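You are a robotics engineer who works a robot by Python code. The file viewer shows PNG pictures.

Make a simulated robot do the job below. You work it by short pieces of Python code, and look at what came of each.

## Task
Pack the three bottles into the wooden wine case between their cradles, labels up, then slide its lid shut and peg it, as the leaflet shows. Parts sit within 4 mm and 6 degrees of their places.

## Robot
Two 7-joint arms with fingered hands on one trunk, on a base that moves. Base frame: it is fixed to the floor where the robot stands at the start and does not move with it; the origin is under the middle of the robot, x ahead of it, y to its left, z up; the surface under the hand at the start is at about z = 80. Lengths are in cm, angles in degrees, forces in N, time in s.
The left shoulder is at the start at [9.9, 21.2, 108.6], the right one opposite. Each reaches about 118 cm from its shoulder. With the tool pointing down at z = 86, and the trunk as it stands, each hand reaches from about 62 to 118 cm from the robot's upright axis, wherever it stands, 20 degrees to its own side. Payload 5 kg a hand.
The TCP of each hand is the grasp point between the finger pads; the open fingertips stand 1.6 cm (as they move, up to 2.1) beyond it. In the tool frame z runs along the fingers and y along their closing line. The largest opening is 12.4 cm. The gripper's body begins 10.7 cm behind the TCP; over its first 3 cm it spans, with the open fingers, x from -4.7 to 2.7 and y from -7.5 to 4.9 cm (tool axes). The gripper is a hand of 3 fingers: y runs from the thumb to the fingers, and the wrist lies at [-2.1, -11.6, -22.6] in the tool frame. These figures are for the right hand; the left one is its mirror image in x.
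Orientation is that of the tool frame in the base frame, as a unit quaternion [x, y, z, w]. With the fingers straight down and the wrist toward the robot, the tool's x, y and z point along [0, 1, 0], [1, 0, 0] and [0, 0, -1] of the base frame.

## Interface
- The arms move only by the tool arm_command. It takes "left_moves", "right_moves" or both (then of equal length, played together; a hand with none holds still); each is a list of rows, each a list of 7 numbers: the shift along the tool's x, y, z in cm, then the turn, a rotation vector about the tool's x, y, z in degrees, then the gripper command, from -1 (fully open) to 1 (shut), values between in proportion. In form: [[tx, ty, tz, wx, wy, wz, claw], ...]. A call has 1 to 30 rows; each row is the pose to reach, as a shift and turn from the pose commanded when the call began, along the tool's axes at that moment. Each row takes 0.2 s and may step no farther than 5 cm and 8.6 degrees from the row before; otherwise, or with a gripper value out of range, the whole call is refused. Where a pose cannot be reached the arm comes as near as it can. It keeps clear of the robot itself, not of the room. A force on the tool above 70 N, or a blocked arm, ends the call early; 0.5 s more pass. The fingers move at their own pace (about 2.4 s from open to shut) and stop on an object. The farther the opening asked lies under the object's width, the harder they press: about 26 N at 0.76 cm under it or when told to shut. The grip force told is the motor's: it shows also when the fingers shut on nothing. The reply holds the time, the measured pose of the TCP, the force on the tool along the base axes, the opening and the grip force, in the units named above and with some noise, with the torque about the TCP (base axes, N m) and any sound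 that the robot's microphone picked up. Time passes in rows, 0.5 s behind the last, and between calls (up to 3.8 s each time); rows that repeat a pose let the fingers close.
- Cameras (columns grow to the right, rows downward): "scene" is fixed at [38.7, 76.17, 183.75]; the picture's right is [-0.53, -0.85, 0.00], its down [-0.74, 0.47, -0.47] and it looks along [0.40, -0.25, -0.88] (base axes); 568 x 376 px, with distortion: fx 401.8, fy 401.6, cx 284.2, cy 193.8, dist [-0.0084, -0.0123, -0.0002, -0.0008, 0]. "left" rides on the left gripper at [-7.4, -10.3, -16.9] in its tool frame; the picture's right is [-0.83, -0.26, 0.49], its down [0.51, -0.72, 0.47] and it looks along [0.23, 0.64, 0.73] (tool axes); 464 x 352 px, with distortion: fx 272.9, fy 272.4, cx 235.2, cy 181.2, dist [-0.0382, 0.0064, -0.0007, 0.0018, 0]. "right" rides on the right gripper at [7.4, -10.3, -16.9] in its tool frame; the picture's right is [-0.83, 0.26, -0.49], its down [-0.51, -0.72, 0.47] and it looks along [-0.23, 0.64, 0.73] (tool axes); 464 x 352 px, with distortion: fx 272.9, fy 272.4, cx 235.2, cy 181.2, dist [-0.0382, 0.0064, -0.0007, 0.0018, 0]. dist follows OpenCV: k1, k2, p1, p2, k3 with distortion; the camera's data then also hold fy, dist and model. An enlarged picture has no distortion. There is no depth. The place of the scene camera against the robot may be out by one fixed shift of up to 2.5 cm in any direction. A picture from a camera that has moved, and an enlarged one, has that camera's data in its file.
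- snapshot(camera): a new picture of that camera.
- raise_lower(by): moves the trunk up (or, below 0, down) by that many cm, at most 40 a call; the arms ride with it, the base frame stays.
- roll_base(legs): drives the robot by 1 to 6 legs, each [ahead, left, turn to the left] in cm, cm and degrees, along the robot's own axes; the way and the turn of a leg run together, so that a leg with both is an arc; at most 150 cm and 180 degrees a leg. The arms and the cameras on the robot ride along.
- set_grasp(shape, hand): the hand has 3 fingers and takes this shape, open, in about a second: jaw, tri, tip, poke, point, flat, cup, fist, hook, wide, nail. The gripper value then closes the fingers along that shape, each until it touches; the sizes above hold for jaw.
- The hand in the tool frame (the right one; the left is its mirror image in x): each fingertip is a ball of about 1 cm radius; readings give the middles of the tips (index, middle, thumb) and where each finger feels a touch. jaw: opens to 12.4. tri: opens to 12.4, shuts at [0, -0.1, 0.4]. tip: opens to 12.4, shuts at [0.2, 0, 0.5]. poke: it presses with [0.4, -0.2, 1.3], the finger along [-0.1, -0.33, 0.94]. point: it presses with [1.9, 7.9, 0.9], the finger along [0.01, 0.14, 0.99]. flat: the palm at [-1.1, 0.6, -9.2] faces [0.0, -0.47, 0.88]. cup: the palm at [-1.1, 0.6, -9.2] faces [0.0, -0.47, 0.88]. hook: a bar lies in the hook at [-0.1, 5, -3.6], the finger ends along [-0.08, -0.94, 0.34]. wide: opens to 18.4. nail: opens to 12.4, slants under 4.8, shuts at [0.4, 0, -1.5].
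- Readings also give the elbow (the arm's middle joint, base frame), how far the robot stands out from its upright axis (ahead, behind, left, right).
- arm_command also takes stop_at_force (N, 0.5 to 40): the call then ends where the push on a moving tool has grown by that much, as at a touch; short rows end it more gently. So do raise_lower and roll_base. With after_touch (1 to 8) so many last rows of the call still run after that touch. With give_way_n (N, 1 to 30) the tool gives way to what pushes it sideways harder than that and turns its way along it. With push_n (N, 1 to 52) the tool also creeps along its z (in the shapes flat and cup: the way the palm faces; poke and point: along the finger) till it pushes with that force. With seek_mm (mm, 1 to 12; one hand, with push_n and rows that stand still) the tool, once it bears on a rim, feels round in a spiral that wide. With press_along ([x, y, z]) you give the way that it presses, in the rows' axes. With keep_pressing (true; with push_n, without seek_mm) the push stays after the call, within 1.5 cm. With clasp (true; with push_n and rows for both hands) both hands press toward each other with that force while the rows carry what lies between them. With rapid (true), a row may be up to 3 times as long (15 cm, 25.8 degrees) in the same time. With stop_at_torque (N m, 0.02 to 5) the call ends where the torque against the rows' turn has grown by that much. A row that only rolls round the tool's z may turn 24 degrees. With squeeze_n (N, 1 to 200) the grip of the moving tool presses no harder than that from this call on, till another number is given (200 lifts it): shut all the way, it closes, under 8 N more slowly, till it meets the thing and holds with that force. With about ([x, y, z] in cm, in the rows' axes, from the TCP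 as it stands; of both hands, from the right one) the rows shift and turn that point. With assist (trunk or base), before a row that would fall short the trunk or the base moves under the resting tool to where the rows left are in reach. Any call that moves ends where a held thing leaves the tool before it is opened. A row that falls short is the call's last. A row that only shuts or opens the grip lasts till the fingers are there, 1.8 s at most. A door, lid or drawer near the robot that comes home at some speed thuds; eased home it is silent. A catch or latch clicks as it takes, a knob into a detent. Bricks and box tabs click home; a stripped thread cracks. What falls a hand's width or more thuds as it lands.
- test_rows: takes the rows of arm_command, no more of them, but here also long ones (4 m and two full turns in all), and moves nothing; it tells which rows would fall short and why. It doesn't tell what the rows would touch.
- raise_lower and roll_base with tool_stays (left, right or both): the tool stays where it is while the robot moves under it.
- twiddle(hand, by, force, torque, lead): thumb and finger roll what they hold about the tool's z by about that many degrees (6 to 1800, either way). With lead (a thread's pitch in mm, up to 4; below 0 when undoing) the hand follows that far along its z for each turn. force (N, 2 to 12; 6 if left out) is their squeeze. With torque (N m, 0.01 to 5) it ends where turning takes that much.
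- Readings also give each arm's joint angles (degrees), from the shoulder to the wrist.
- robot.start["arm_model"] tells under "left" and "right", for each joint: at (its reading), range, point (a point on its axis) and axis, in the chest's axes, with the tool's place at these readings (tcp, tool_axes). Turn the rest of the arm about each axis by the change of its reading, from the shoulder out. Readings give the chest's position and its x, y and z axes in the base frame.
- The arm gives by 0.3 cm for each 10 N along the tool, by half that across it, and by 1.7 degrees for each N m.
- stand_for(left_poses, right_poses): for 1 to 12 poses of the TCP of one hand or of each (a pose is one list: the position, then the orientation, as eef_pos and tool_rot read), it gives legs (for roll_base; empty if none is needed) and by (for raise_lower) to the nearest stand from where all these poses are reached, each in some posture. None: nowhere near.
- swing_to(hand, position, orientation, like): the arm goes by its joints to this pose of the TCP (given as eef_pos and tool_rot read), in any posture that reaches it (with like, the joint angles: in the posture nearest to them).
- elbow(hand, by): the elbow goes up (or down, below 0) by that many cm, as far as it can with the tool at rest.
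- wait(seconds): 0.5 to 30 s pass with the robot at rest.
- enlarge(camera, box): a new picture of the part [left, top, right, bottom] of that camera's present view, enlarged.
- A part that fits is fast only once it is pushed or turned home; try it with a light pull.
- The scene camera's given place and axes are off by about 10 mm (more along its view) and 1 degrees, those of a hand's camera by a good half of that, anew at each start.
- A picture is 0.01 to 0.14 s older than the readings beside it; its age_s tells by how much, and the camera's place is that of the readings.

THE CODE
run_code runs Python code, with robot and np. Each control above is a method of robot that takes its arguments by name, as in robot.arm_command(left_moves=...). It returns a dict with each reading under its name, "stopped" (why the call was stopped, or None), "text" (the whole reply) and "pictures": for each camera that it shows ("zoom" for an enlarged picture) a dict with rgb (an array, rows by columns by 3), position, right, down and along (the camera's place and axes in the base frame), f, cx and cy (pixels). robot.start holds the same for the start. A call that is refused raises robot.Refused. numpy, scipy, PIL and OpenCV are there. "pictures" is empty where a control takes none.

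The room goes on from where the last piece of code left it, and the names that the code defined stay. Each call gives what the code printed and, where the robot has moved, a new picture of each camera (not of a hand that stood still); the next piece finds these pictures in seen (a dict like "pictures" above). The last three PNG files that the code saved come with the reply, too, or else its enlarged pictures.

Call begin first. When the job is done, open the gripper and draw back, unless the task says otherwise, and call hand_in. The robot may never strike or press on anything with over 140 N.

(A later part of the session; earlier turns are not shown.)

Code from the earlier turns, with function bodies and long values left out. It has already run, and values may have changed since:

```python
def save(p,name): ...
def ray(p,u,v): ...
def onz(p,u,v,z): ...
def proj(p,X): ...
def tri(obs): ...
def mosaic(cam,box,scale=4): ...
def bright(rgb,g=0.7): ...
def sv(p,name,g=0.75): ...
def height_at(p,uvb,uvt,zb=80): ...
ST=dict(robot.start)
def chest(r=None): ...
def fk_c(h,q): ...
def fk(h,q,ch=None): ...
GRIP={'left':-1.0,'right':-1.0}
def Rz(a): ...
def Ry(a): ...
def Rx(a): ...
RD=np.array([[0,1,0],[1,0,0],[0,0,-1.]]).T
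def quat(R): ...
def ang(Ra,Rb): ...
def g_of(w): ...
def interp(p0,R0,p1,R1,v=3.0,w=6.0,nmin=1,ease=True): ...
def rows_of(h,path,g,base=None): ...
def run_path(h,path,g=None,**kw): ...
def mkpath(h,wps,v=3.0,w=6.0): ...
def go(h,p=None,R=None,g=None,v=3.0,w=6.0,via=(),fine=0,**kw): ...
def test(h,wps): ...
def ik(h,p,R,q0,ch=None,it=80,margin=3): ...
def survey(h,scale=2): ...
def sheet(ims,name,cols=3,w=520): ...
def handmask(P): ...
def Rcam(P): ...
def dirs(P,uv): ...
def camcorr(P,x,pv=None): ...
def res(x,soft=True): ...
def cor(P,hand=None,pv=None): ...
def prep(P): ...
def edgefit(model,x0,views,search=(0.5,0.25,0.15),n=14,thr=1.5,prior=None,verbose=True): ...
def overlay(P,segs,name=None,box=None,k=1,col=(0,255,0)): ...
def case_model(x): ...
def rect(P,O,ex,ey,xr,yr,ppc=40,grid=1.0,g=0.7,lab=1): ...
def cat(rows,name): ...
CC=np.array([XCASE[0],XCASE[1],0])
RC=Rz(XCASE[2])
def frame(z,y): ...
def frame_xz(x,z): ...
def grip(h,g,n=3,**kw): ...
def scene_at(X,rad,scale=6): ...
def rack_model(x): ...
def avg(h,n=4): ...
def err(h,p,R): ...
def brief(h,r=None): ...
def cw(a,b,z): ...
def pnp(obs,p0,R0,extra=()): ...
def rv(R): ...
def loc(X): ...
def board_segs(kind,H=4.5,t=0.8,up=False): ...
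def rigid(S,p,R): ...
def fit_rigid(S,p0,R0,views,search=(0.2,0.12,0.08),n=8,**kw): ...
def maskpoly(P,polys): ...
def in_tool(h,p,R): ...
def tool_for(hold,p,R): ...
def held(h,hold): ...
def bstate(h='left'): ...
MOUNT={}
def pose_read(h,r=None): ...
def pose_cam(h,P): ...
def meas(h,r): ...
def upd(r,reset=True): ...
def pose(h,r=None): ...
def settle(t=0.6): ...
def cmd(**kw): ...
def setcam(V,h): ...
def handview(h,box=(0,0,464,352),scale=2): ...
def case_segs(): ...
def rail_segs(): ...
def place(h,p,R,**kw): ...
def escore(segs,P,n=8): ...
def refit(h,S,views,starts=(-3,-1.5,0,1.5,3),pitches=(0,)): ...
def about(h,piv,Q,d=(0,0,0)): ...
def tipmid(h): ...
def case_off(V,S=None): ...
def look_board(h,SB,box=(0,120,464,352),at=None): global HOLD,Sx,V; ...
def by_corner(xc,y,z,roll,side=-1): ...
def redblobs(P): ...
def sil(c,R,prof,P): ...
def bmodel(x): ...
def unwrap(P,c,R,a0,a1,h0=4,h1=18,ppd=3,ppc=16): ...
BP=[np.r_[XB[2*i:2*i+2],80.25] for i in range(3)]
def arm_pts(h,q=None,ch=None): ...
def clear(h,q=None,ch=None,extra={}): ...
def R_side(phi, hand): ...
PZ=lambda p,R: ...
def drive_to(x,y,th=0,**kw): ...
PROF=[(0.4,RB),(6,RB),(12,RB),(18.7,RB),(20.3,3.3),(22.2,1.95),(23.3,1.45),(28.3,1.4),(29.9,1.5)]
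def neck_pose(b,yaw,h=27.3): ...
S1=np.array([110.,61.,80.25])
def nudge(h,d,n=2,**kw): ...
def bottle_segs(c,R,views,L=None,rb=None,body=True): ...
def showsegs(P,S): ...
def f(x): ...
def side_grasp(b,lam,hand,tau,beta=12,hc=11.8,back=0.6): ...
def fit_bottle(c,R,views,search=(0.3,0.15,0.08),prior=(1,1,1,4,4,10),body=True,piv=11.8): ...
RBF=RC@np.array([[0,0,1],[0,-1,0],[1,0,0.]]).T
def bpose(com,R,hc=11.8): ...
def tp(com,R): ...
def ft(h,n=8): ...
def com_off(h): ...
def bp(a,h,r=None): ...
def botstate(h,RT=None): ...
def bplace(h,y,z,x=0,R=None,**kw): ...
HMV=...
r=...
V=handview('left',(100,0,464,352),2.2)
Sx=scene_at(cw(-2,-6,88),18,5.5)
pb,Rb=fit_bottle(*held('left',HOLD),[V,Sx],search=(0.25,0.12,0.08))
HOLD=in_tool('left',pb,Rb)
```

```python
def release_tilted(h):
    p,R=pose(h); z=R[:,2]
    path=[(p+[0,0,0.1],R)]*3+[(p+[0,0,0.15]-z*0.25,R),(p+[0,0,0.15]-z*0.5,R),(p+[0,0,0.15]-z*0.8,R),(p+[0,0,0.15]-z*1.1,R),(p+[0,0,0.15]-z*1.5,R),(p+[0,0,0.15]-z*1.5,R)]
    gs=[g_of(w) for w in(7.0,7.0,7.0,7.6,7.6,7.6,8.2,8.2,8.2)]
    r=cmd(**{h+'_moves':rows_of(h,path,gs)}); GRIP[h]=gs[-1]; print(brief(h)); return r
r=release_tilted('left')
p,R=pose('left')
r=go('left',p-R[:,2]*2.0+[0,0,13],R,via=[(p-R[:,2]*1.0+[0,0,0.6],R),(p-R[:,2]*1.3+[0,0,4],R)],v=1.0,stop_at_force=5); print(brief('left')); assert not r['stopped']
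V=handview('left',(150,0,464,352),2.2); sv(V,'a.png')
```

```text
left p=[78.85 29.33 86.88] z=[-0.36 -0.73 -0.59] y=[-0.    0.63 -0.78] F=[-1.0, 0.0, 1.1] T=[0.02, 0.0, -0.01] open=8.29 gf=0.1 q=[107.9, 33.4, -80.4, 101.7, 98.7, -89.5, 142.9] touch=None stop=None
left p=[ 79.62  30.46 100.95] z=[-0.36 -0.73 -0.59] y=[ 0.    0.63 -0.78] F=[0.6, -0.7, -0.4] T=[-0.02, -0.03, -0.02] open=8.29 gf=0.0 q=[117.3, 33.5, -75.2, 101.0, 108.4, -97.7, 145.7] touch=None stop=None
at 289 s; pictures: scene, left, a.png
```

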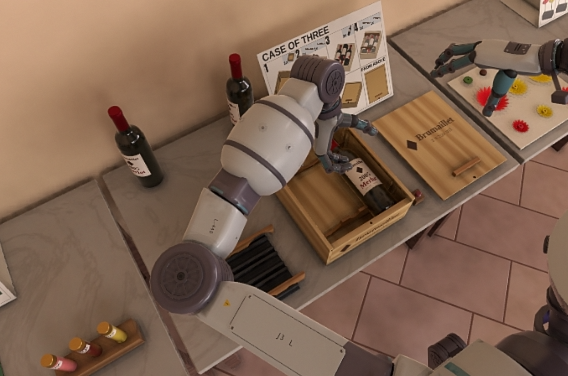

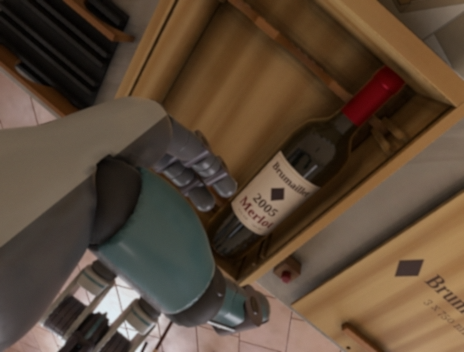

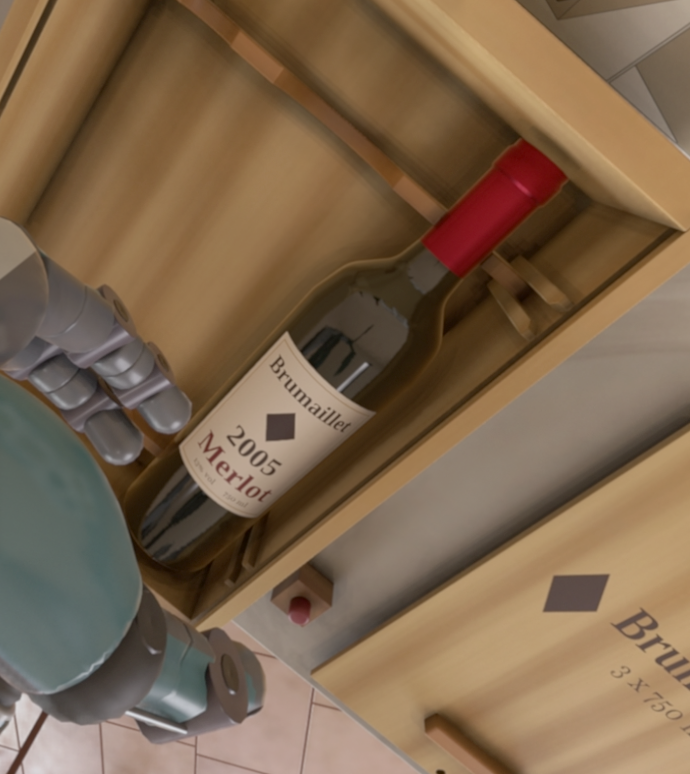

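```python
Vplaced=V; maskpoly(Vplaced,[[(0,200),(60,260),(195,400),(140,470),(140,590),(270,650),(240,774),(0,774)]])
pn,Rn=neck_pose(BP[2],-28)
p,R=pose('left')
wps=[((82,42,112),Rz(30)@Ry(-10)@RD),((100,52,116),Rn),(pn+[0,0,6.5],Rn)]
print(test('left',wps+[(pn,Rn),neck_pose(S1,58.5)]))
r=go('left',*wps[1],via=wps[:1],g=g_of(5.2),v=2.5); print(brief('left'),clear('left'))
Sx=scene_at(cw(0,-4,88),22,5)
pb,Rb=fit_bottle(cw(-14.85,-8,85.3),RBF,[Vplaced,Sx],search=(0.3,0.15,0.08)); print('placed: base',loc(pb),'tip',loc(pb+Rb@[0,0,29.95]),rv(Rb@RBF.T))
r=go('left',*wps[2],v=2); r=go('left',pn+[0,0,4.8],Rn,v=1); print(err('left',pn+[0,0,4.8],Rn))
V=handview('left',(130,120,400,352),2.5)
cat([[overlay(V,sil(BP[2],np.eye(3),PROF,V)),overlay(Sx,showsegs(Sx,bottle_segs(pb,Rb,[Sx])))]],'a.png')
```

```text
every row is in reach
left fingertips at the last pose, as now bent (base frame): [[113.5, 64.9, 107.1], [111.4, 66.0, 107.2], [107.4, 56.5, 107.2]]
left p=[100.01  52.38 116.07] z=[-0.  0. -1.] y=[ 0.88 -0.47 -0.  ] F=[1.5, 0.6, -0.4] T=[-0.04, 0.06, -0.02] open=5.25 gf=0.0 q=[142.2, 46.1, -92.7, 88.7, 93.3, -66.4, 16.8] touch=None stop=None {}
n 398 med 0.51 x [-0.3  -0.02  0.14 -0.24 -0.34 -2.72]
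placed: base [-14.71  -7.93  85.07] tip [15.24 -8.06 84.89] [-2.72  0.32 -0.24]
dp=[ 0.03 -0.07 -0.01] dr=[-0.11 -0.17 -0.01]
at 298 s; pictures: scene, left, a.png
```

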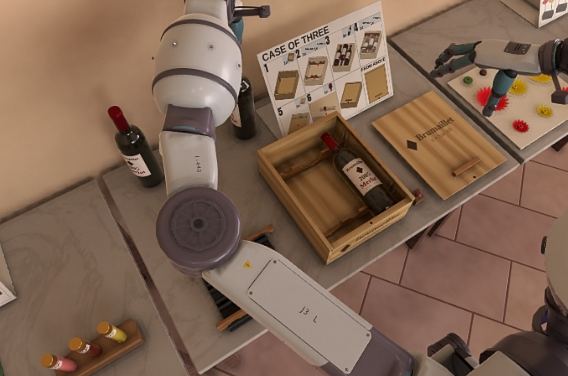

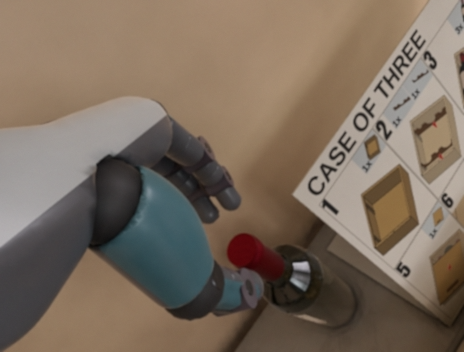

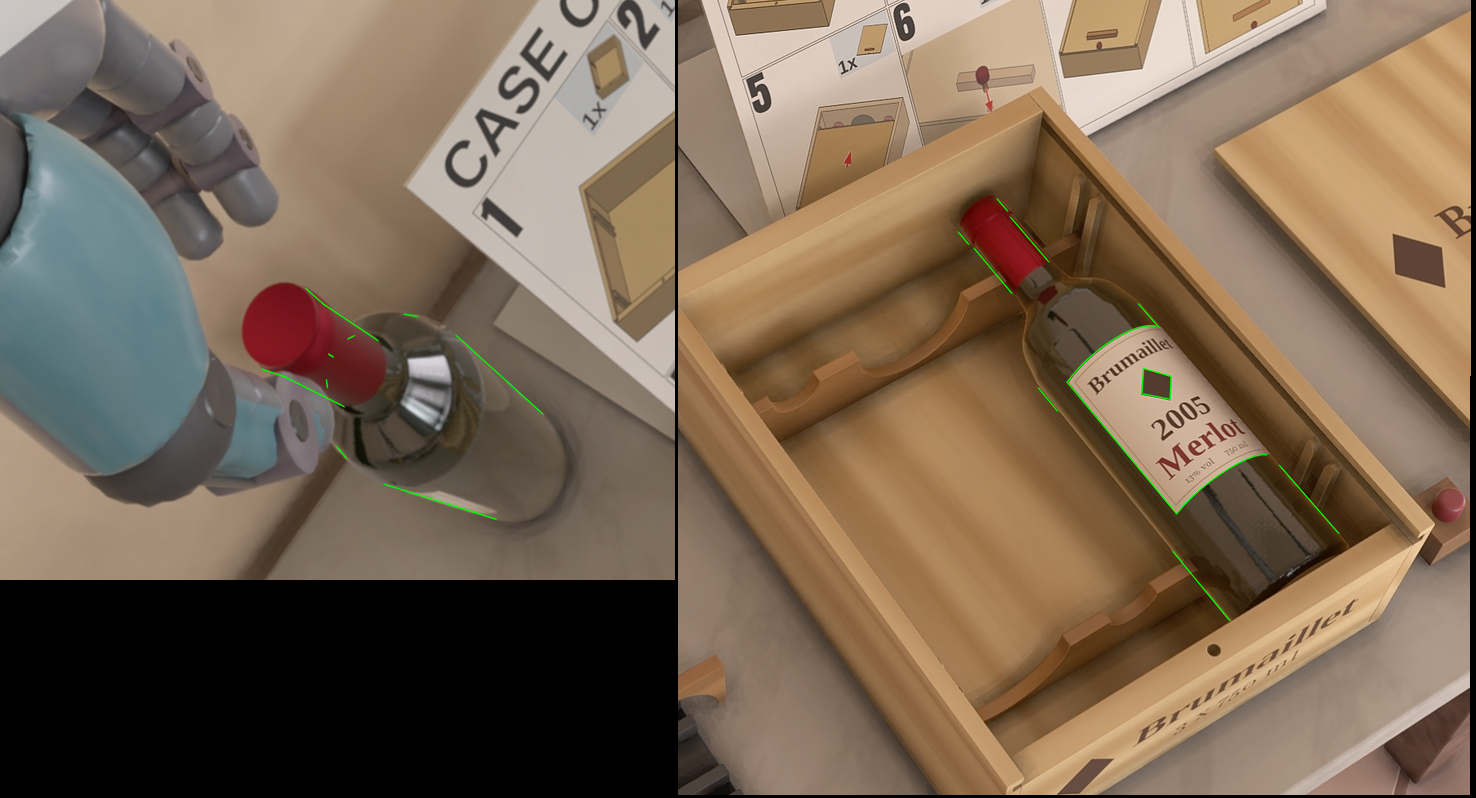

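```python
r=go('left',pn+[0,0.05,0],Rn,v=0.8,stop_at_force=4); print(err('left',pn,Rn)); assert not r['stopped']
r=grip('left',g_of(3.2),2)
r=grip('left',1.0,4,squeeze_n=200); print(brief('left'))
p,R=pose('left')
r=go('left',p+[0,0,1.4],R,v=0.3); r=settle(0.6); print(brief('left'))
assert r['left_mean force'][2]<-10.5 and 1.3<ST['left_opening']<2.2
p1,R1=neck_pose(S1,58.5); pm,Rm=neck_pose(BP[2]+[-1,6,0],-10)
r=go('left',p1+[0,0,1.4],R1,via=[(pm+[0,0,1.4],Rm)],v=0.9,w=4); print(brief('left'),clear('left'))
assert not r['stopped'] and ST['left_force'][2]<-9
r=settle(1.0)
r=go('left',p1+[0,0,-0.1],R1,v=0.15,stop_at_force=9)
for i in range(5):
    r=nudge('left',[0,0,-0.13]); print(r['left_mean force'])
    if r['left_mean force'][2]>-3.5: break
print(brief('left'))
```

```text
dp=[-0.01  0.08 -0.04] dr=[0.13 0.18 0.01]
left p=[113.33  44.91 107.51] z=[-0.  0. -1.] y=[ 0.88 -0.47 -0.  ] F=[0.15, -0.55, 0.07] T=[-0.03, -0.06, -0.03] open=1.75 gf=20.9 q=[134.4, 29.0, -94.7, 64.5, 93.8, -59.1, 8.9] touch=[[-0.49, 1.28, 0.51], [1.2, 1.25, 0.55], [0.13, -1.26, 0.42]] stop=None
left p=[113.33  44.87 108.95] z=[-0.01  0.   -1.  ] y=[ 0.88 -0.47 -0.01] F=[0.11, 0.01, -12.21] T=[-0.04, -0.01, 0.0] open=1.6 gf=26.3 q=[135.0, 28.6, -93.8, 63.7, 94.0, -60.5, 8.4] touch=[[-0.44, 1.31, 0.49], [1.14, 1.18, 0.5], [0.21, -1.25, 0.38]] stop=None
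left p=[110.15  60.72 109.1 ] z=[-0.  0. -1.] y=[0.52 0.85 0.  ] F=[0.3, 0.1, -11.8] T=[-0.05, -0.02, 0.0] open=1.61 gf=26.0 q=[144.2, 29.2, -109.8, 68.8, 73.8, -92.1, 94.2] touch=[[-0.4, 1.38, 0.47], [1.22, 1.32, 0.51], [0.28, -1.34, 0.38]] stop=None {'wall': (8.5, 'cam')}
[0.54, -1.17, -3.11]
left p=[110.13  60.73 107.53] z=[ 0. -0. -1.] y=[0.52 0.85 0.  ] F=[0.54, -1.17, -3.11] T=[-0.01, -0.05, -0.02] open=1.65 gf=26.0 q=[142.5, 29.5, -109.5, 69.3, 72.7, -91.3, 95.3] touch=[[-0.38, 1.33, 0.54], [1.3, 1.24, 0.51], [0.2, -1.35, 0.46]] stop=None
at 318 s; pictures: scene, left
```

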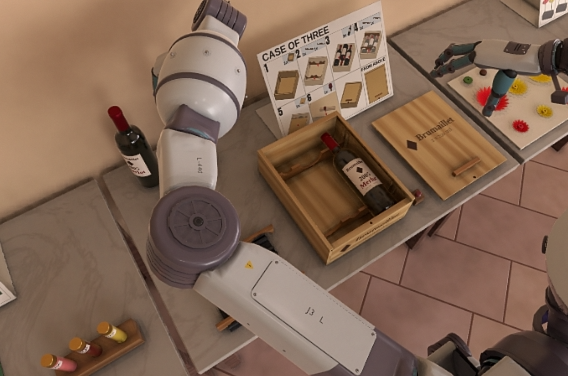

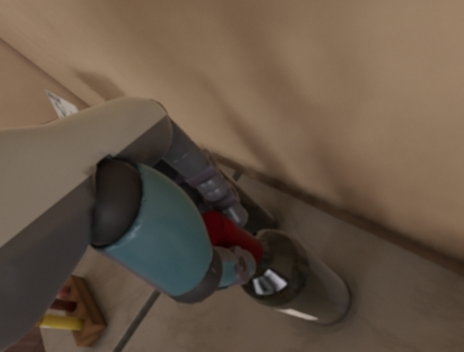

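```python
r=grip('left',g_of(5.2),5); print(brief('left'))
p,R=pose('left')
r=go('left',p+[0,0,6],R,v=0.8,stop_at_force=4); assert not r['stopped']
Rv=Rz(10)@Ry(-35)@RD
r=go('left',(90,72,106),Rv,via=[(p+[-10,4,7],Rz(30)@Ry(-10)@RD)],v=2.5); print(brief('left'),clear('left'))
V=handview('left',(200,0,464,330),2.5); Sx=scene_at(S1+[0,0,15],20,4)
def fit_upright(b,lam,vs):
    f=lambda x: bottle_segs(np.r_[x[:2],80.25],Rz(x[2]),vs)
    x=edgefit(f,[b[0],b[1],lam],vs,search=(0.5,0.25,0.1),n=6,thr=4,prior=[1,1,10]); cat([[overlay(P,showsegs(P,f(x))) for P in vs]],'a.png')
    return np.r_[x[:2],80.25],x[2]
bb,lam=fit_upright([109.9,60.75],170,[V,Sx])
```

```text
left p=[110.28  60.69 107.52] z=[ 0.  0. -1.] y=[0.52 0.85 0.  ] F=[0.32, -0.11, -1.1] T=[0.0, -0.01, 0.02] open=5.25 gf=0.0 q=[142.3, 29.3, -109.2, 68.8, 72.6, -91.4, 95.0] touch=None stop=None
left p=[ 89.78  71.83 106.19] z=[ 0.57  0.1  -0.82] y=[0.81 0.14 0.57] F=[0.0, -0.3, -0.4] T=[0.0, -0.03, 0.0] open=5.25 gf=0.1 q=[142.3, 78.8, -110.4, 128.9, 21.8, -60.2, 82.9] touch=None stop=None {}
n 505 med 0.53 x [110.06  60.76 171.56]
at 329 s; pictures: scene, left, a.png
```

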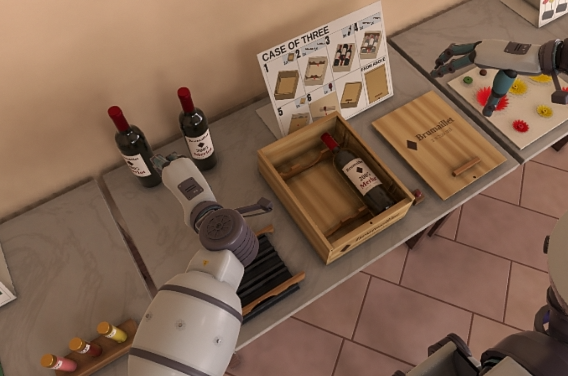

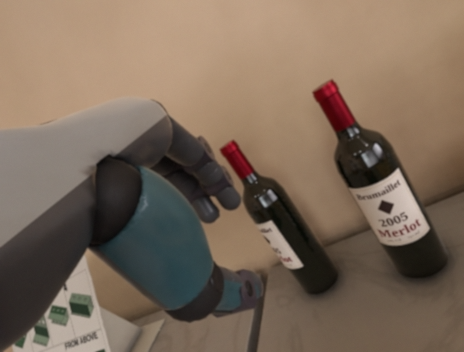

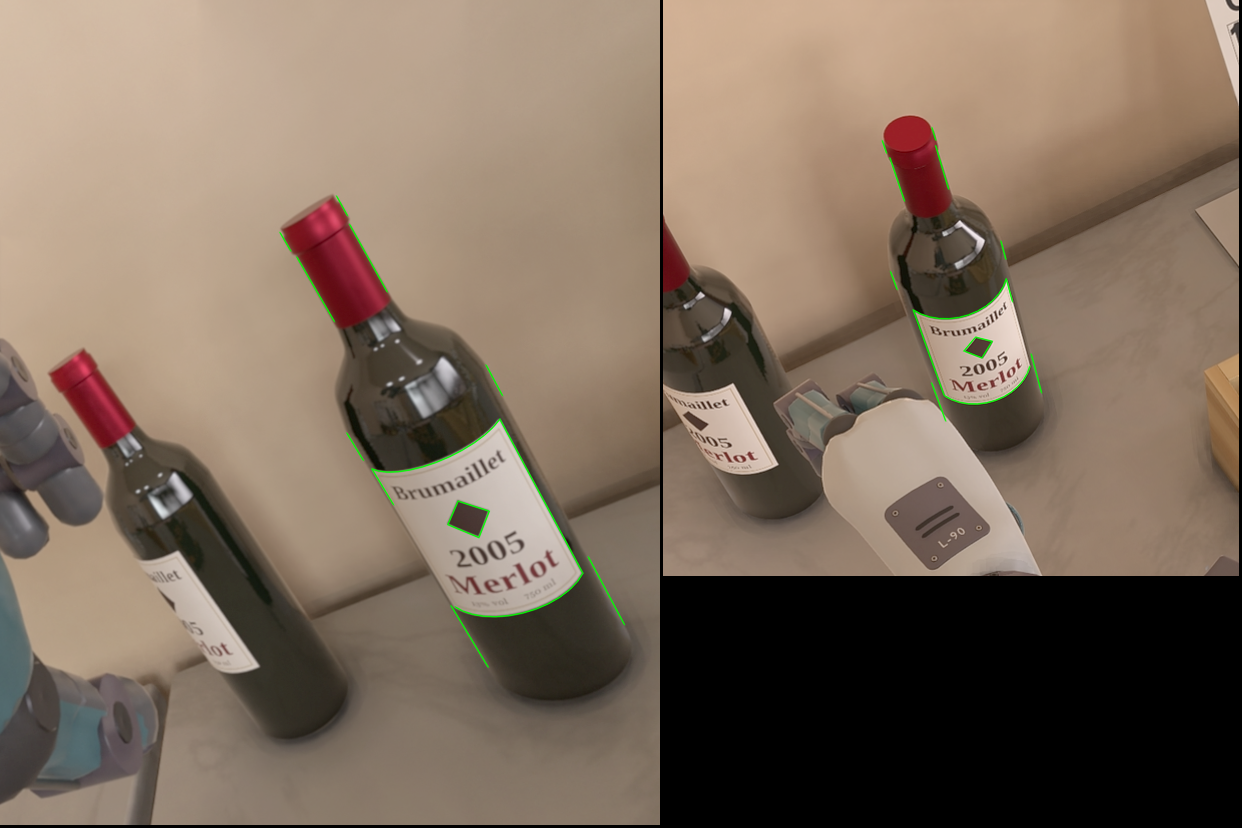

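```python
pg,Rg,dd=side_grasp(bb,lam,'right',37,beta=6,hc=11.0); print(pg,Rg[:,2],'wrist',pg+Rg@[2.1,-11.6,-22.6],'cam',pg+Rg@MOUNT['left'][0])
HOLD=(Rg.T@(bb-pg),Rg.T@Rz(lam))
wps=[(pg-10*dd+[-3,3,14],Rg),(pg-7*dd+[0,0,7],Rg),(pg-2.5*dd+[0,0,6],Rg),(pg-2.5*dd,Rg),(pg,Rg),(pg+[0,0,10],Rg),tp((94,62,103),Ry(45)@Rz(lam)),tp((88,60,102),RBF),tp(cw(-3.2,8,100),RBF),tp(cw(-3.2,8,85.2),RBF)]
print(test('left',wps))
r=go('left',*wps[0],g=g_of(10.5),v=2.5); print(brief('left'),clear('left'),ST['left_elbow'])
r=go('left',*wps[1],v=1.5,stop_at_force=5); print(brief('left'),clear('left'),ST['left_elbow'])
V=handview('left',(130,0,464,352),1.6); overlay(V,showsegs(V,bottle_segs(bb,Rz(lam),[V])),'a.png');
```

```text
[109.18  60.28  91.29] [ 0.87  0.48 -0.1 ] wrist [84.09 59.83 95.74] cam [88.81 60.92 85.7 ]
every row is in reach
left fingertips at the last pose, as now bent (base frame): [[76.4, 40.2, 83.4], [78.7, 40.4, 83.2], [77.1, 46.0, 87.8]]
left p=[ 97.71  58.61 105.58] z=[ 0.87  0.48 -0.1 ] y=[ 0.48 -0.88  0.  ] F=[0.4, -0.4, 3.0] T=[-0.08, 0.15, 0.04] open=10.37 gf=0.0 q=[141.8, 58.1, -122.4, 124.2, -7.8, -55.3, 23.1] touch=None stop=None {} [50.46, 93.72, 123.75]
left p=[103.    56.99  98.06] z=[ 0.87  0.48 -0.1 ] y=[ 0.48 -0.88 -0.  ] F=[1.1, 0.7, 0.3] T=[0.02, 0.01, -0.04] open=10.37 gf=0.1 q=[132.1, 51.6, -120.9, 114.2, -15.2, -54.6, 29.2] touch=None stop=None {'table': (9.2, 'cam'), 'case': (6.1, 'cam'), 'rack': (4.5, 'cam')} [55.8, 90.25, 120.02]
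at 337 s; pictures: scene, left, a.png
```

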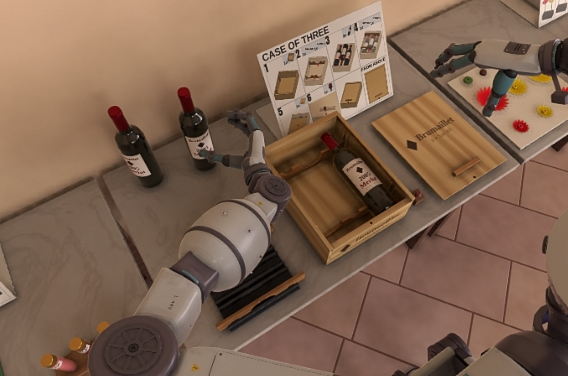

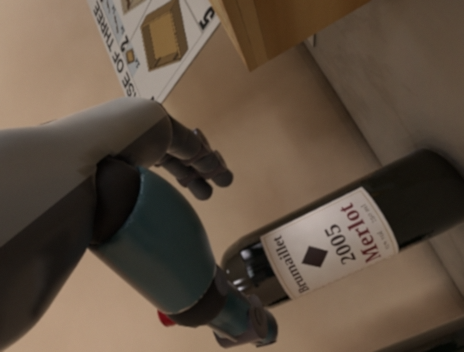

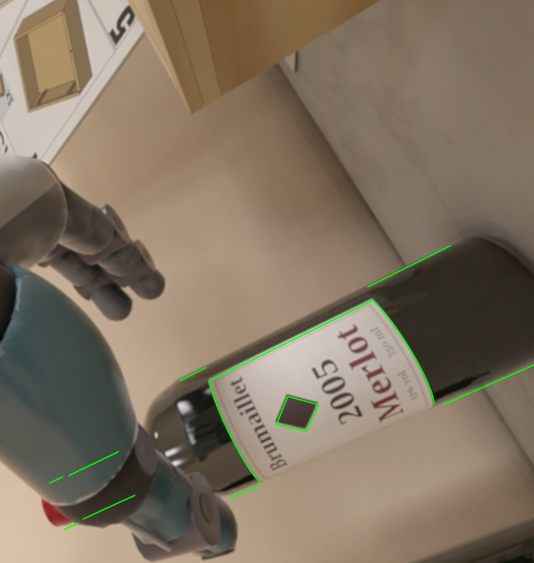

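```python
r=go('left',pg-1.5*dd+[0,0,6],Rg,v=1.0,stop_at_force=4); print(brief('left'),clear('left')); assert not r['stopped']
r=go('left',pg,Rg,via=[(pg-1.0*dd+[0,0,1],Rg)],v=0.8,stop_at_force=4); print(brief('left'),clear('left'),err('left',pg,Rg)); assert not r['stopped']
r=grip('left',g_of(7.9),3); print(brief('left'))
r=grip('left',1.0,4,squeeze_n=200); print(brief('left'))
HOLD=in_tool('left',bb,Rz(lam))
p,R=pose('left')
r=go('left',p+[0,0,1.7],R,v=0.3); r=settle(0.6); print(brief('left'),ST['left_fingertips'])
V=handview('left',(130,100,464,352),2); overlay(V,showsegs(V,bottle_segs(*held('left',HOLD),[V])),'a.png');
```

```text
left p=[107.89  59.54  97.18] z=[ 0.87  0.48 -0.11] y=[ 0.48 -0.88 -0.  ] F=[0.6, -0.1, 1.1] T=[0.01, -0.06, -0.02] open=10.37 gf=0.1 q=[131.2, 50.3, -120.7, 106.1, -17.1, -48.2, 32.3] touch=None stop=None {'table': (8.4, 'cam'), 'case': (8.5, 'cam'), 'rack': (6.7, 'cam')}
left p=[109.13  60.19  91.17] z=[ 0.87  0.48 -0.11] y=[ 0.48 -0.88 -0.  ] F=[0.0, -0.6, 0.4] T=[-0.02, -0.01, 0.0] open=10.37 gf=0.0 q=[123.6, 48.6, -119.0, 100.7, -24.2, -47.9, 36.7] touch=None stop=None {'table': (2.2, 'cam'), 'case': (5.7, 'fore'), 'rack': (5.0, 'fore')} dp=[-0.05 -0.09 -0.12] dr=[0.05 0.07 0.05]
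left p=[109.12  60.17  91.15] z=[ 0.87  0.48 -0.11] y=[ 0.48 -0.88 -0.  ] F=[-0.04, 0.02, -0.05] T=[-0.02, 0.02, -0.01] open=8.1 gf=0.0 q=[123.7, 48.6, -119.0, 100.7, -24.2, -47.9, 36.7] touch=None stop=None
left p=[109.12  60.15  91.14] z=[ 0.87  0.48 -0.11] y=[ 0.48 -0.88 -0.  ] F=[0.31, -0.77, 0.26] T=[-0.01, -0.01, -0.01] open=6.49 gf=25.5 q=[123.7, 48.6, -119.0, 100.7, -24.2, -47.8, 36.7] touch=[[-0.83, 3.44, 0.52], [1.61, 3.37, 0.62], [0.04, -3.86, 0.39]] stop=None
left p=[109.2   60.23  92.88] z=[ 0.87  0.48 -0.11] y=[ 0.48 -0.88  0.  ] F=[0.09, 0.07, -12.28] T=[-0.09, 0.1, -0.01] open=6.21 gf=25.9 q=[125.1, 49.4, -118.4, 101.9, -22.0, -47.1, 34.9] touch=[[-0.9, 3.3, 0.58], [1.5, 3.31, 0.53], [-0.06, -3.85, 0.37]] stop=None [[-0.91, 3.92, 0.52], [1.51, 3.95, 0.52], [-0.03, -4.62, 0.42]]
at 350 s; pictures: scene, left, a.png
```

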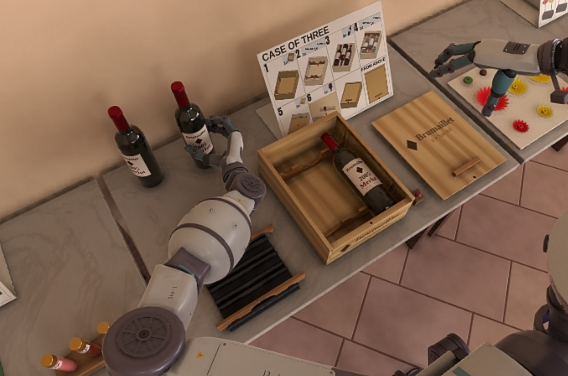

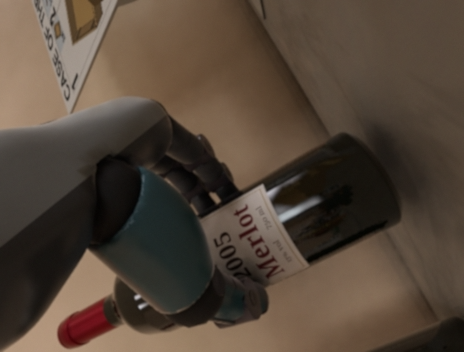

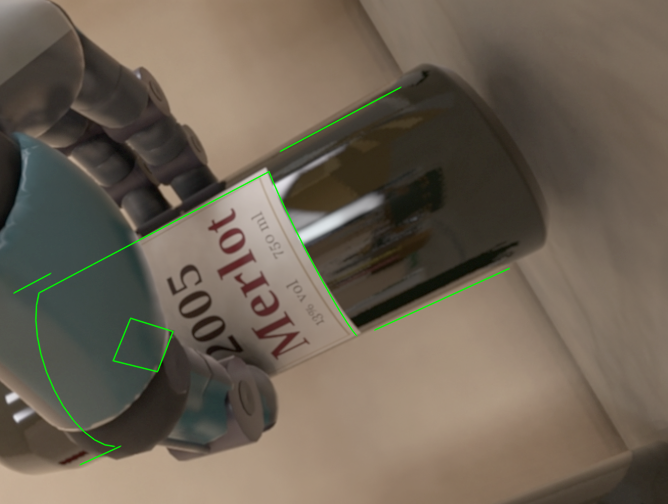

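```python
pb,Rb=held('left',HOLD); com=pb+Rb@[0,0,11.8]
wps=[tp(com+[0,0,8],Rb),tp((100,62,105),Rb),tp((94,61,104),Ry(45)@Rb),tp((88,58,102),RBF)]
r=go('left',*wps[3],via=wps[:3],v=1.5,w=4); print(brief('left'),clear('left'),ST['left_elbow'])
assert ST['left_opening']>5.5 and not r['stopped']
r=go('left',*tp(cw(-3.2,7.3,97.5),RBF),v=1.5,w=4); print(brief('left'),clear('left'),ST['left_elbow'])
V=handview('left',(100,0,464,352),2.2); Sx=scene_at(cw(0,4,92),21,5)
cat([[overlay(P,showsegs(P,bottle_segs(*held('left',HOLD),[P]))) for P in(V,Sx)]],'a.png')
```

```text
left p=[ 86.87  57.34 102.94] z=[-0.11  0.6  -0.79] y=[ 0.01 -0.8  -0.6 ] F=[0.1, -0.3, -12.3] T=[-0.09, 0.02, 0.01] open=6.15 gf=25.7 q=[146.8, 40.5, -112.9, 93.0, 111.9, -86.1, -38.5] touch=[[-0.88, 3.42, 0.58], [1.61, 3.4, 0.62], [-0.03, -3.72, 0.58]] stop=None {} [59.1, 83.1, 131.51]
left p=[76.92 42.01 98.37] z=[-0.11  0.6  -0.79] y=[ 0.01 -0.8  -0.6 ] F=[-0.8, -0.1, -11.8] T=[-0.13, 0.03, -0.04] open=6.12 gf=26.4 q=[145.3, 31.5, -111.7, 107.0, 111.4, -77.8, -17.2] touch=[[-0.86, 3.34, 0.74], [1.64, 3.41, 0.61], [-0.03, -3.73, 0.6]] stop=None {} [63.22, 76.87, 132.45]
at 364 s; pictures: scene, left, a.png
```

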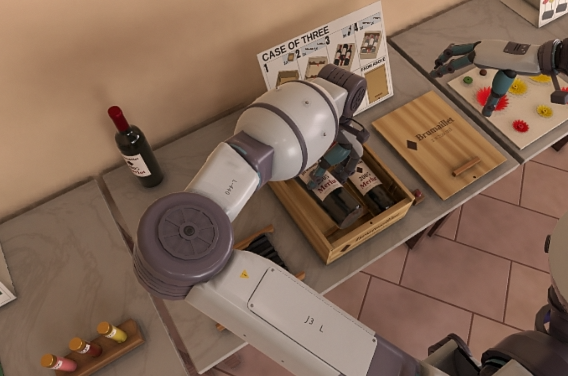

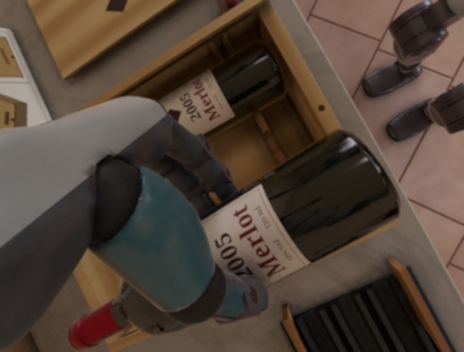

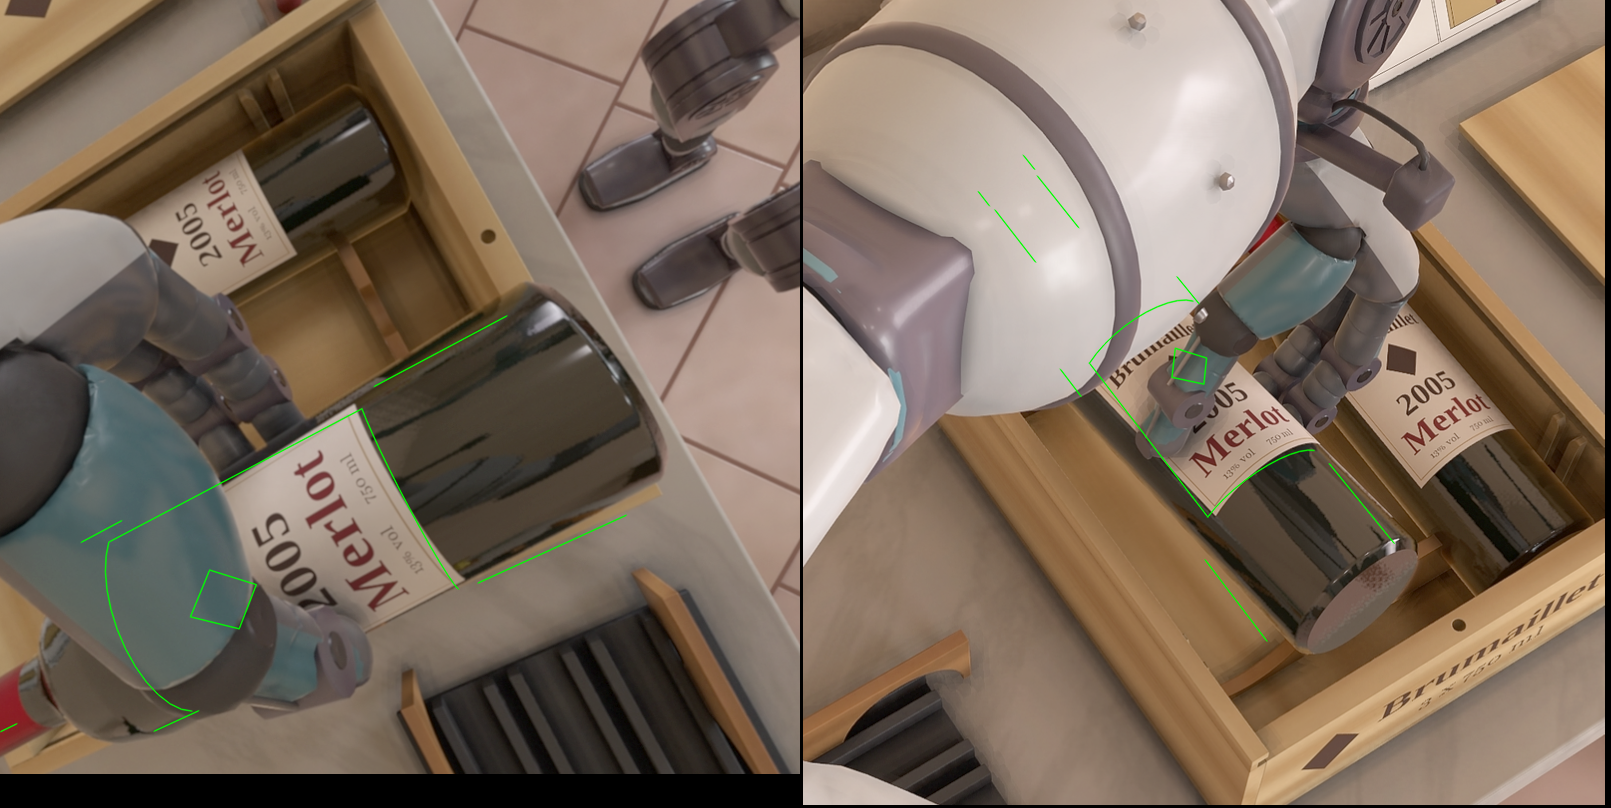

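```python
V=handview('left',(0,0,464,352),2.2)
HMV2=np.array([(0,300),(300,200),(380,250),(470,290),(525,425),(440,480),(480,590),(590,610),(590,690),(490,720),(410,725),(330,745),(270,690),(190,540),(0,774)])
maskpoly(V,[HMV2])
maskpoly(Sx,[[(0,0),(660,0),(660,220),(610,300),(540,430),(480,400),(450,345),(400,440),(340,460),(330,380),(280,405),(130,420),(0,650)]])
VR=handview('right',(0,0,300,260),2.2)
pb,Rb=held('left',HOLD)
obs=[(V,bp(60,6.6),(355+220,404)),(V,bp(-60,6.6),(464+220,579)),(Sx,bp(-60,6.6),(1214-803,514)),(Sx,(0,0,0),(1360-803,600))]
print([(proj(P,pb+Rb@np.array(X))[0],uv) for P,X,uv in obs],proj(V,pb+Rb@[0,0,29.95]),proj(V,pb+Rb@[0,0,24.1]))
cat([[overlay(P,showsegs(P,bottle_segs(pb,Rb,[P]))) for P in(V,VR)]],'a.png')
```

```text
[(array([581.48, 408.3 ]), (575, 404)), (array([677.77, 588.73]), (684, 579)), (array([404.32, 516.51]), (411, 514)), (array([540.53, 609.28]), (557, 600))] [[117.61 741.16]] [[230.25 685.36]]
at 364 s; pictures: a.png
```

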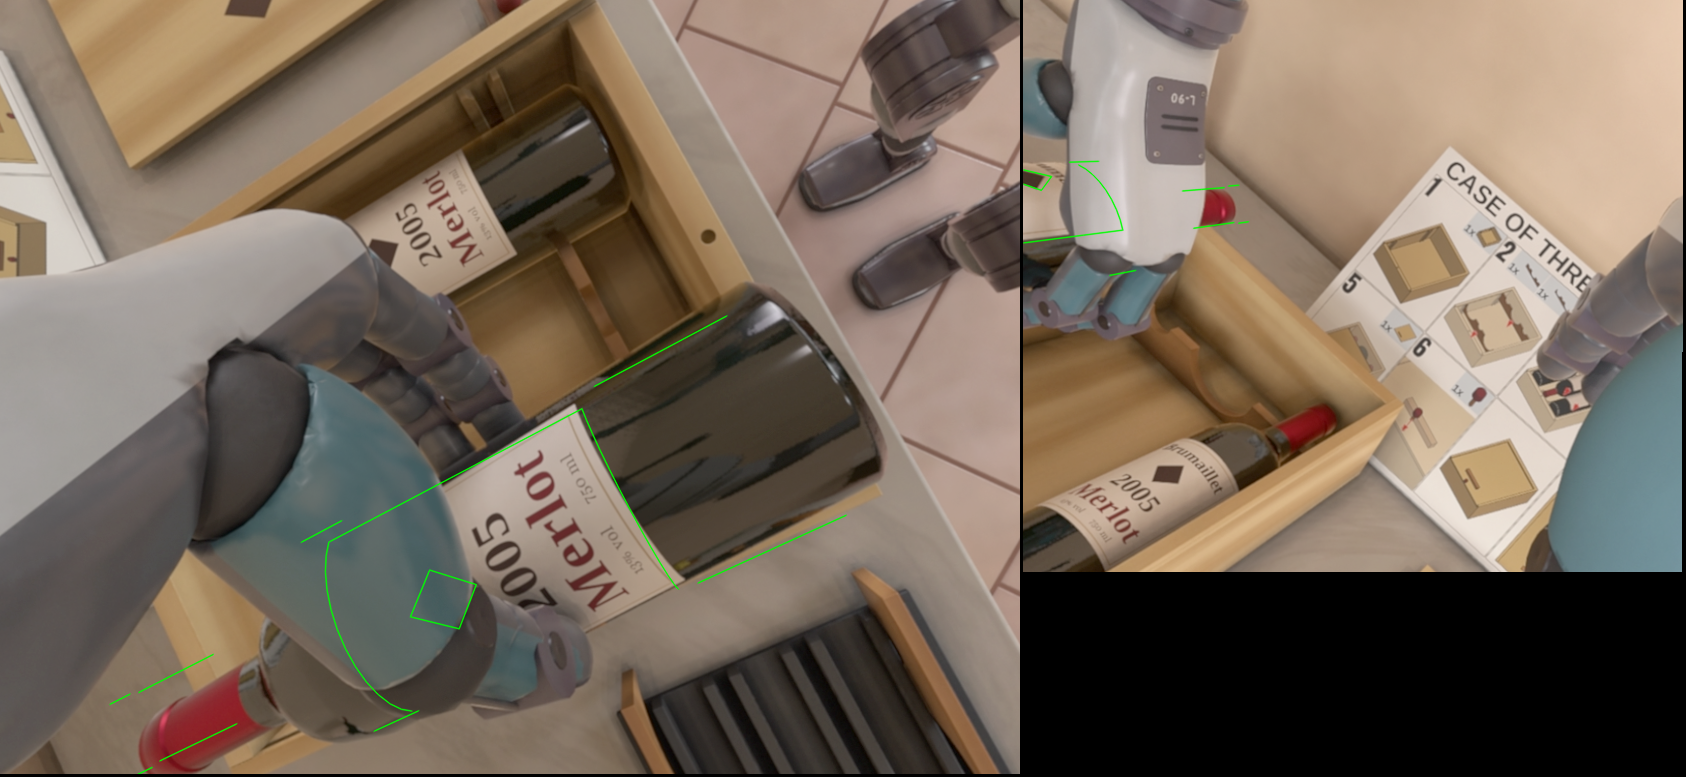

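```python
obs+=[(V,(0,0,29.9),(163,752)),(V,(0,0,24.1),(262,695)),(VR,(0,0,29.9),(1228-1023,207))]
pb,Rb,e,rs=pnp(obs,pb,Rb); print(loc(pb),rv(Rb@RBF.T),rs.T)
maskpoly(VR,[[(0,0),(225,0),(175,260),(120,340),(0,330),(0,255),(50,240),(45,140),(0,140)]])
pb,Rb=fit_bottle(pb,Rb,[V,Sx,VR]); HOLD=in_tool('left',pb,Rb); print(botstate('left'),'axis in tool',HOLD[0]+HOLD[1]@[0,0,11.2])
r=bplace('left',7.6,95.8,v=1,w=3); print(clear('left'),pose('left')[1][:,2])
def look_bottle(h,at,RT=None,mask=None,rad=21):
    global V,Sx,HOLD
    V=handview(h,(0,0,464,352),2.2); maskpoly(V,[HMV2 if mask is None else mask]); Sx=scene_at(at,rad,5)
    pb,Rb=fit_bottle(*held(h,HOLD),[V,Sx],search=(0.25,0.12,0.08)); HOLD=in_tool(h,pb,Rb); print(botstate(h,RT))
    cat([[overlay(P,showsegs(P,bottle_segs(pb,Rb,[P]))+(rigid(case_segs(),CC,RC) if P is V else [])) for P in(V,Sx)]],'a.png')
look_bottle('left',cw(0,4,92))
```

```text
[-15.1    6.75  98.1 ] [1.87 3.59 4.02] [[-0.55 -0.22  2.24 -0.79  0.16 -0.49 -2.02]
 [-0.4   0.98  2.07 -0.1  -0.44 -0.22 -2.17]]
n 235 med 0.45 x [ 0.19  0.02 -0.05 -0.25 -0.21 -2.58]
base=[-15.14   6.77  98.34] tip=[14.68  8.78 96.4 ] rot(base axes)=[-0.73  3.69  3.86] F=[-0.8, -0.1, -11.8] T=[-0.13, 0.03, -0.04] open=6.12 touch=[[-0.86, 3.34, 0.74], [1.64, 3.41, 0.61], [-0.03, -3.73, 0.6]] axis in tool [ 0.15 -0.21  1.1 ]
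base=[-14.96   7.42  95.74] tip=[14.99  7.43 95.6 ] rot(base axes)=[-0.    0.28  0.02] F=[-0.4, -0.1, -11.7] T=[-0.12, 0.02, 0.03] open=6.11 touch=[[-0.94, 3.37, 0.65], [1.56, 3.39, 0.71], [-0.15, -3.66, 0.56]]
{} [-0.02  0.61 -0.79]
n 177 med 0.28 x [-0.06  0.09  0.03  0.39  0.39 -0.41]
base=[-14.93   7.26  95.6 ] tip=[15.02  7.47 95.66] rot(base axes)=[-0.41 -0.11  0.41] F=[-0.4, -0.1, -11.7] T=[-0.12, 0.02, 0.03] open=6.11 touch=[[-0.94, 3.37, 0.65], [1.56, 3.39, 0.71], [-0.15, -3.66, 0.56]]
at 365 s; pictures: scene, left, a.png
```

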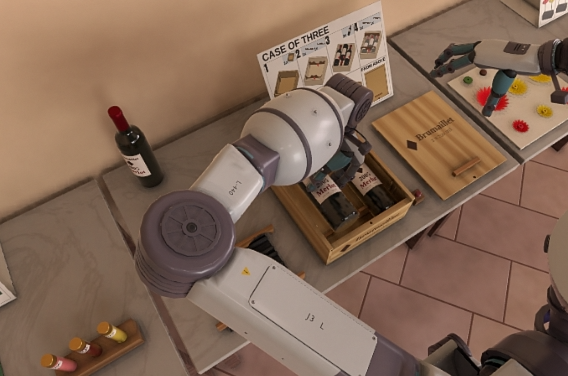

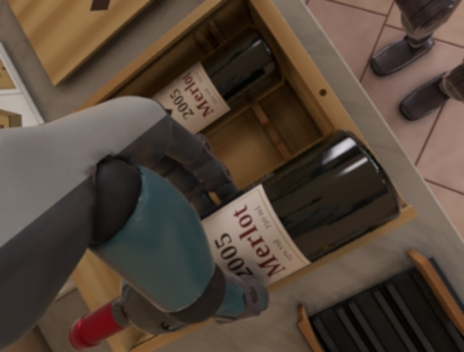

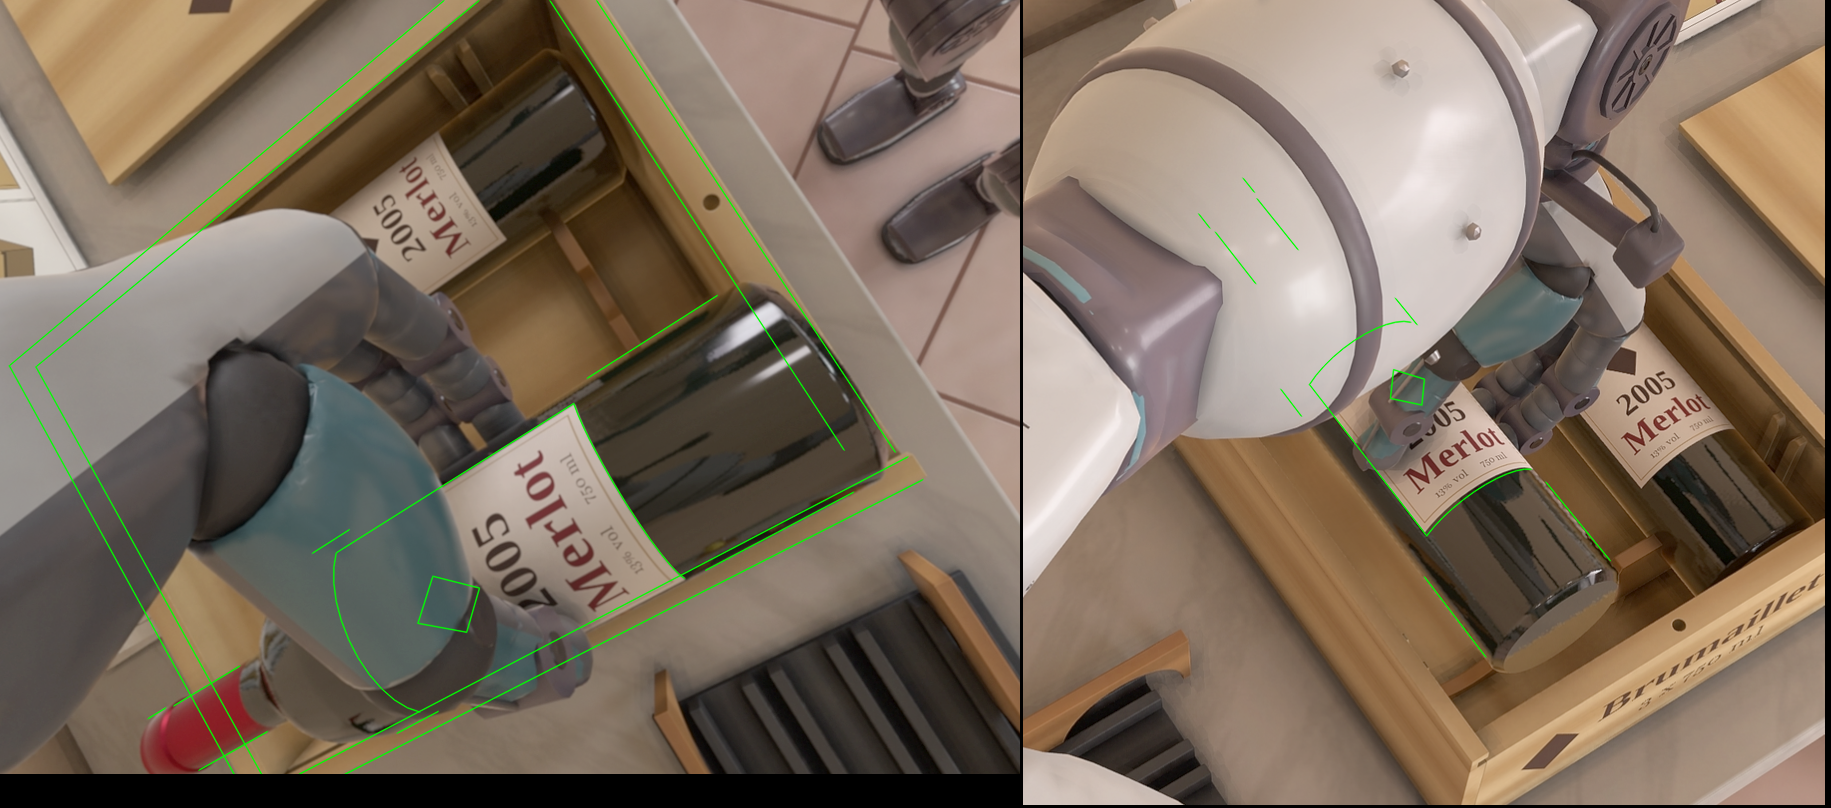

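```python
r=bplace('left',7.5,93.2,x=-0.02,v=0.5,w=1,stop_at_force=4); assert not r['stopped']
r=bplace('left',7.6,87.6,x=-0.02,v=0.4,w=1,stop_at_force=4); print(clear('left')); assert not r['stopped']
look_bottle('left',cw(-2,4,88),rad=18)
```

```text
base=[-15.02   7.61  93.09] tip=[14.93  7.56 93.22] rot(base axes)=[-0.03 -0.24 -0.1 ] F=[0.3, 0.5, -12.7] T=[-0.1, 0.04, -0.03] open=6.12 touch=[[-0.83, 3.46, 0.72], [1.58, 3.35, 0.66], [-0.13, -3.74, 0.56]]
base=[-14.96   7.59  87.55] tip=[14.99  7.49 87.48] rot(base axes)=[-0.05  0.14 -0.18] F=[-0.8, 0.5, -11.3] T=[-0.15, 0.01, -0.06] open=6.12 touch=[[-0.91, 3.4, 0.74], [1.54, 3.41, 0.68], [-0.09, -3.71, 0.55]]
{}
n 191 med 0.33 x [ 0.06 -0.05 -0.08  0.09 -0.75 -0.69]
base=[-15.03   7.62  87.77] tip=[14.91  7.56 87.3 ] rot(base axes)=[-0.75  0.88 -0.1 ] F=[-0.8, 0.5, -11.3] T=[-0.15, 0.01, -0.06] open=6.12 touch=[[-0.91, 3.4, 0.74], [1.54, 3.41, 0.68], [-0.09, -3.71, 0.55]]
at 371 s; pictures: scene, left, a.png
```

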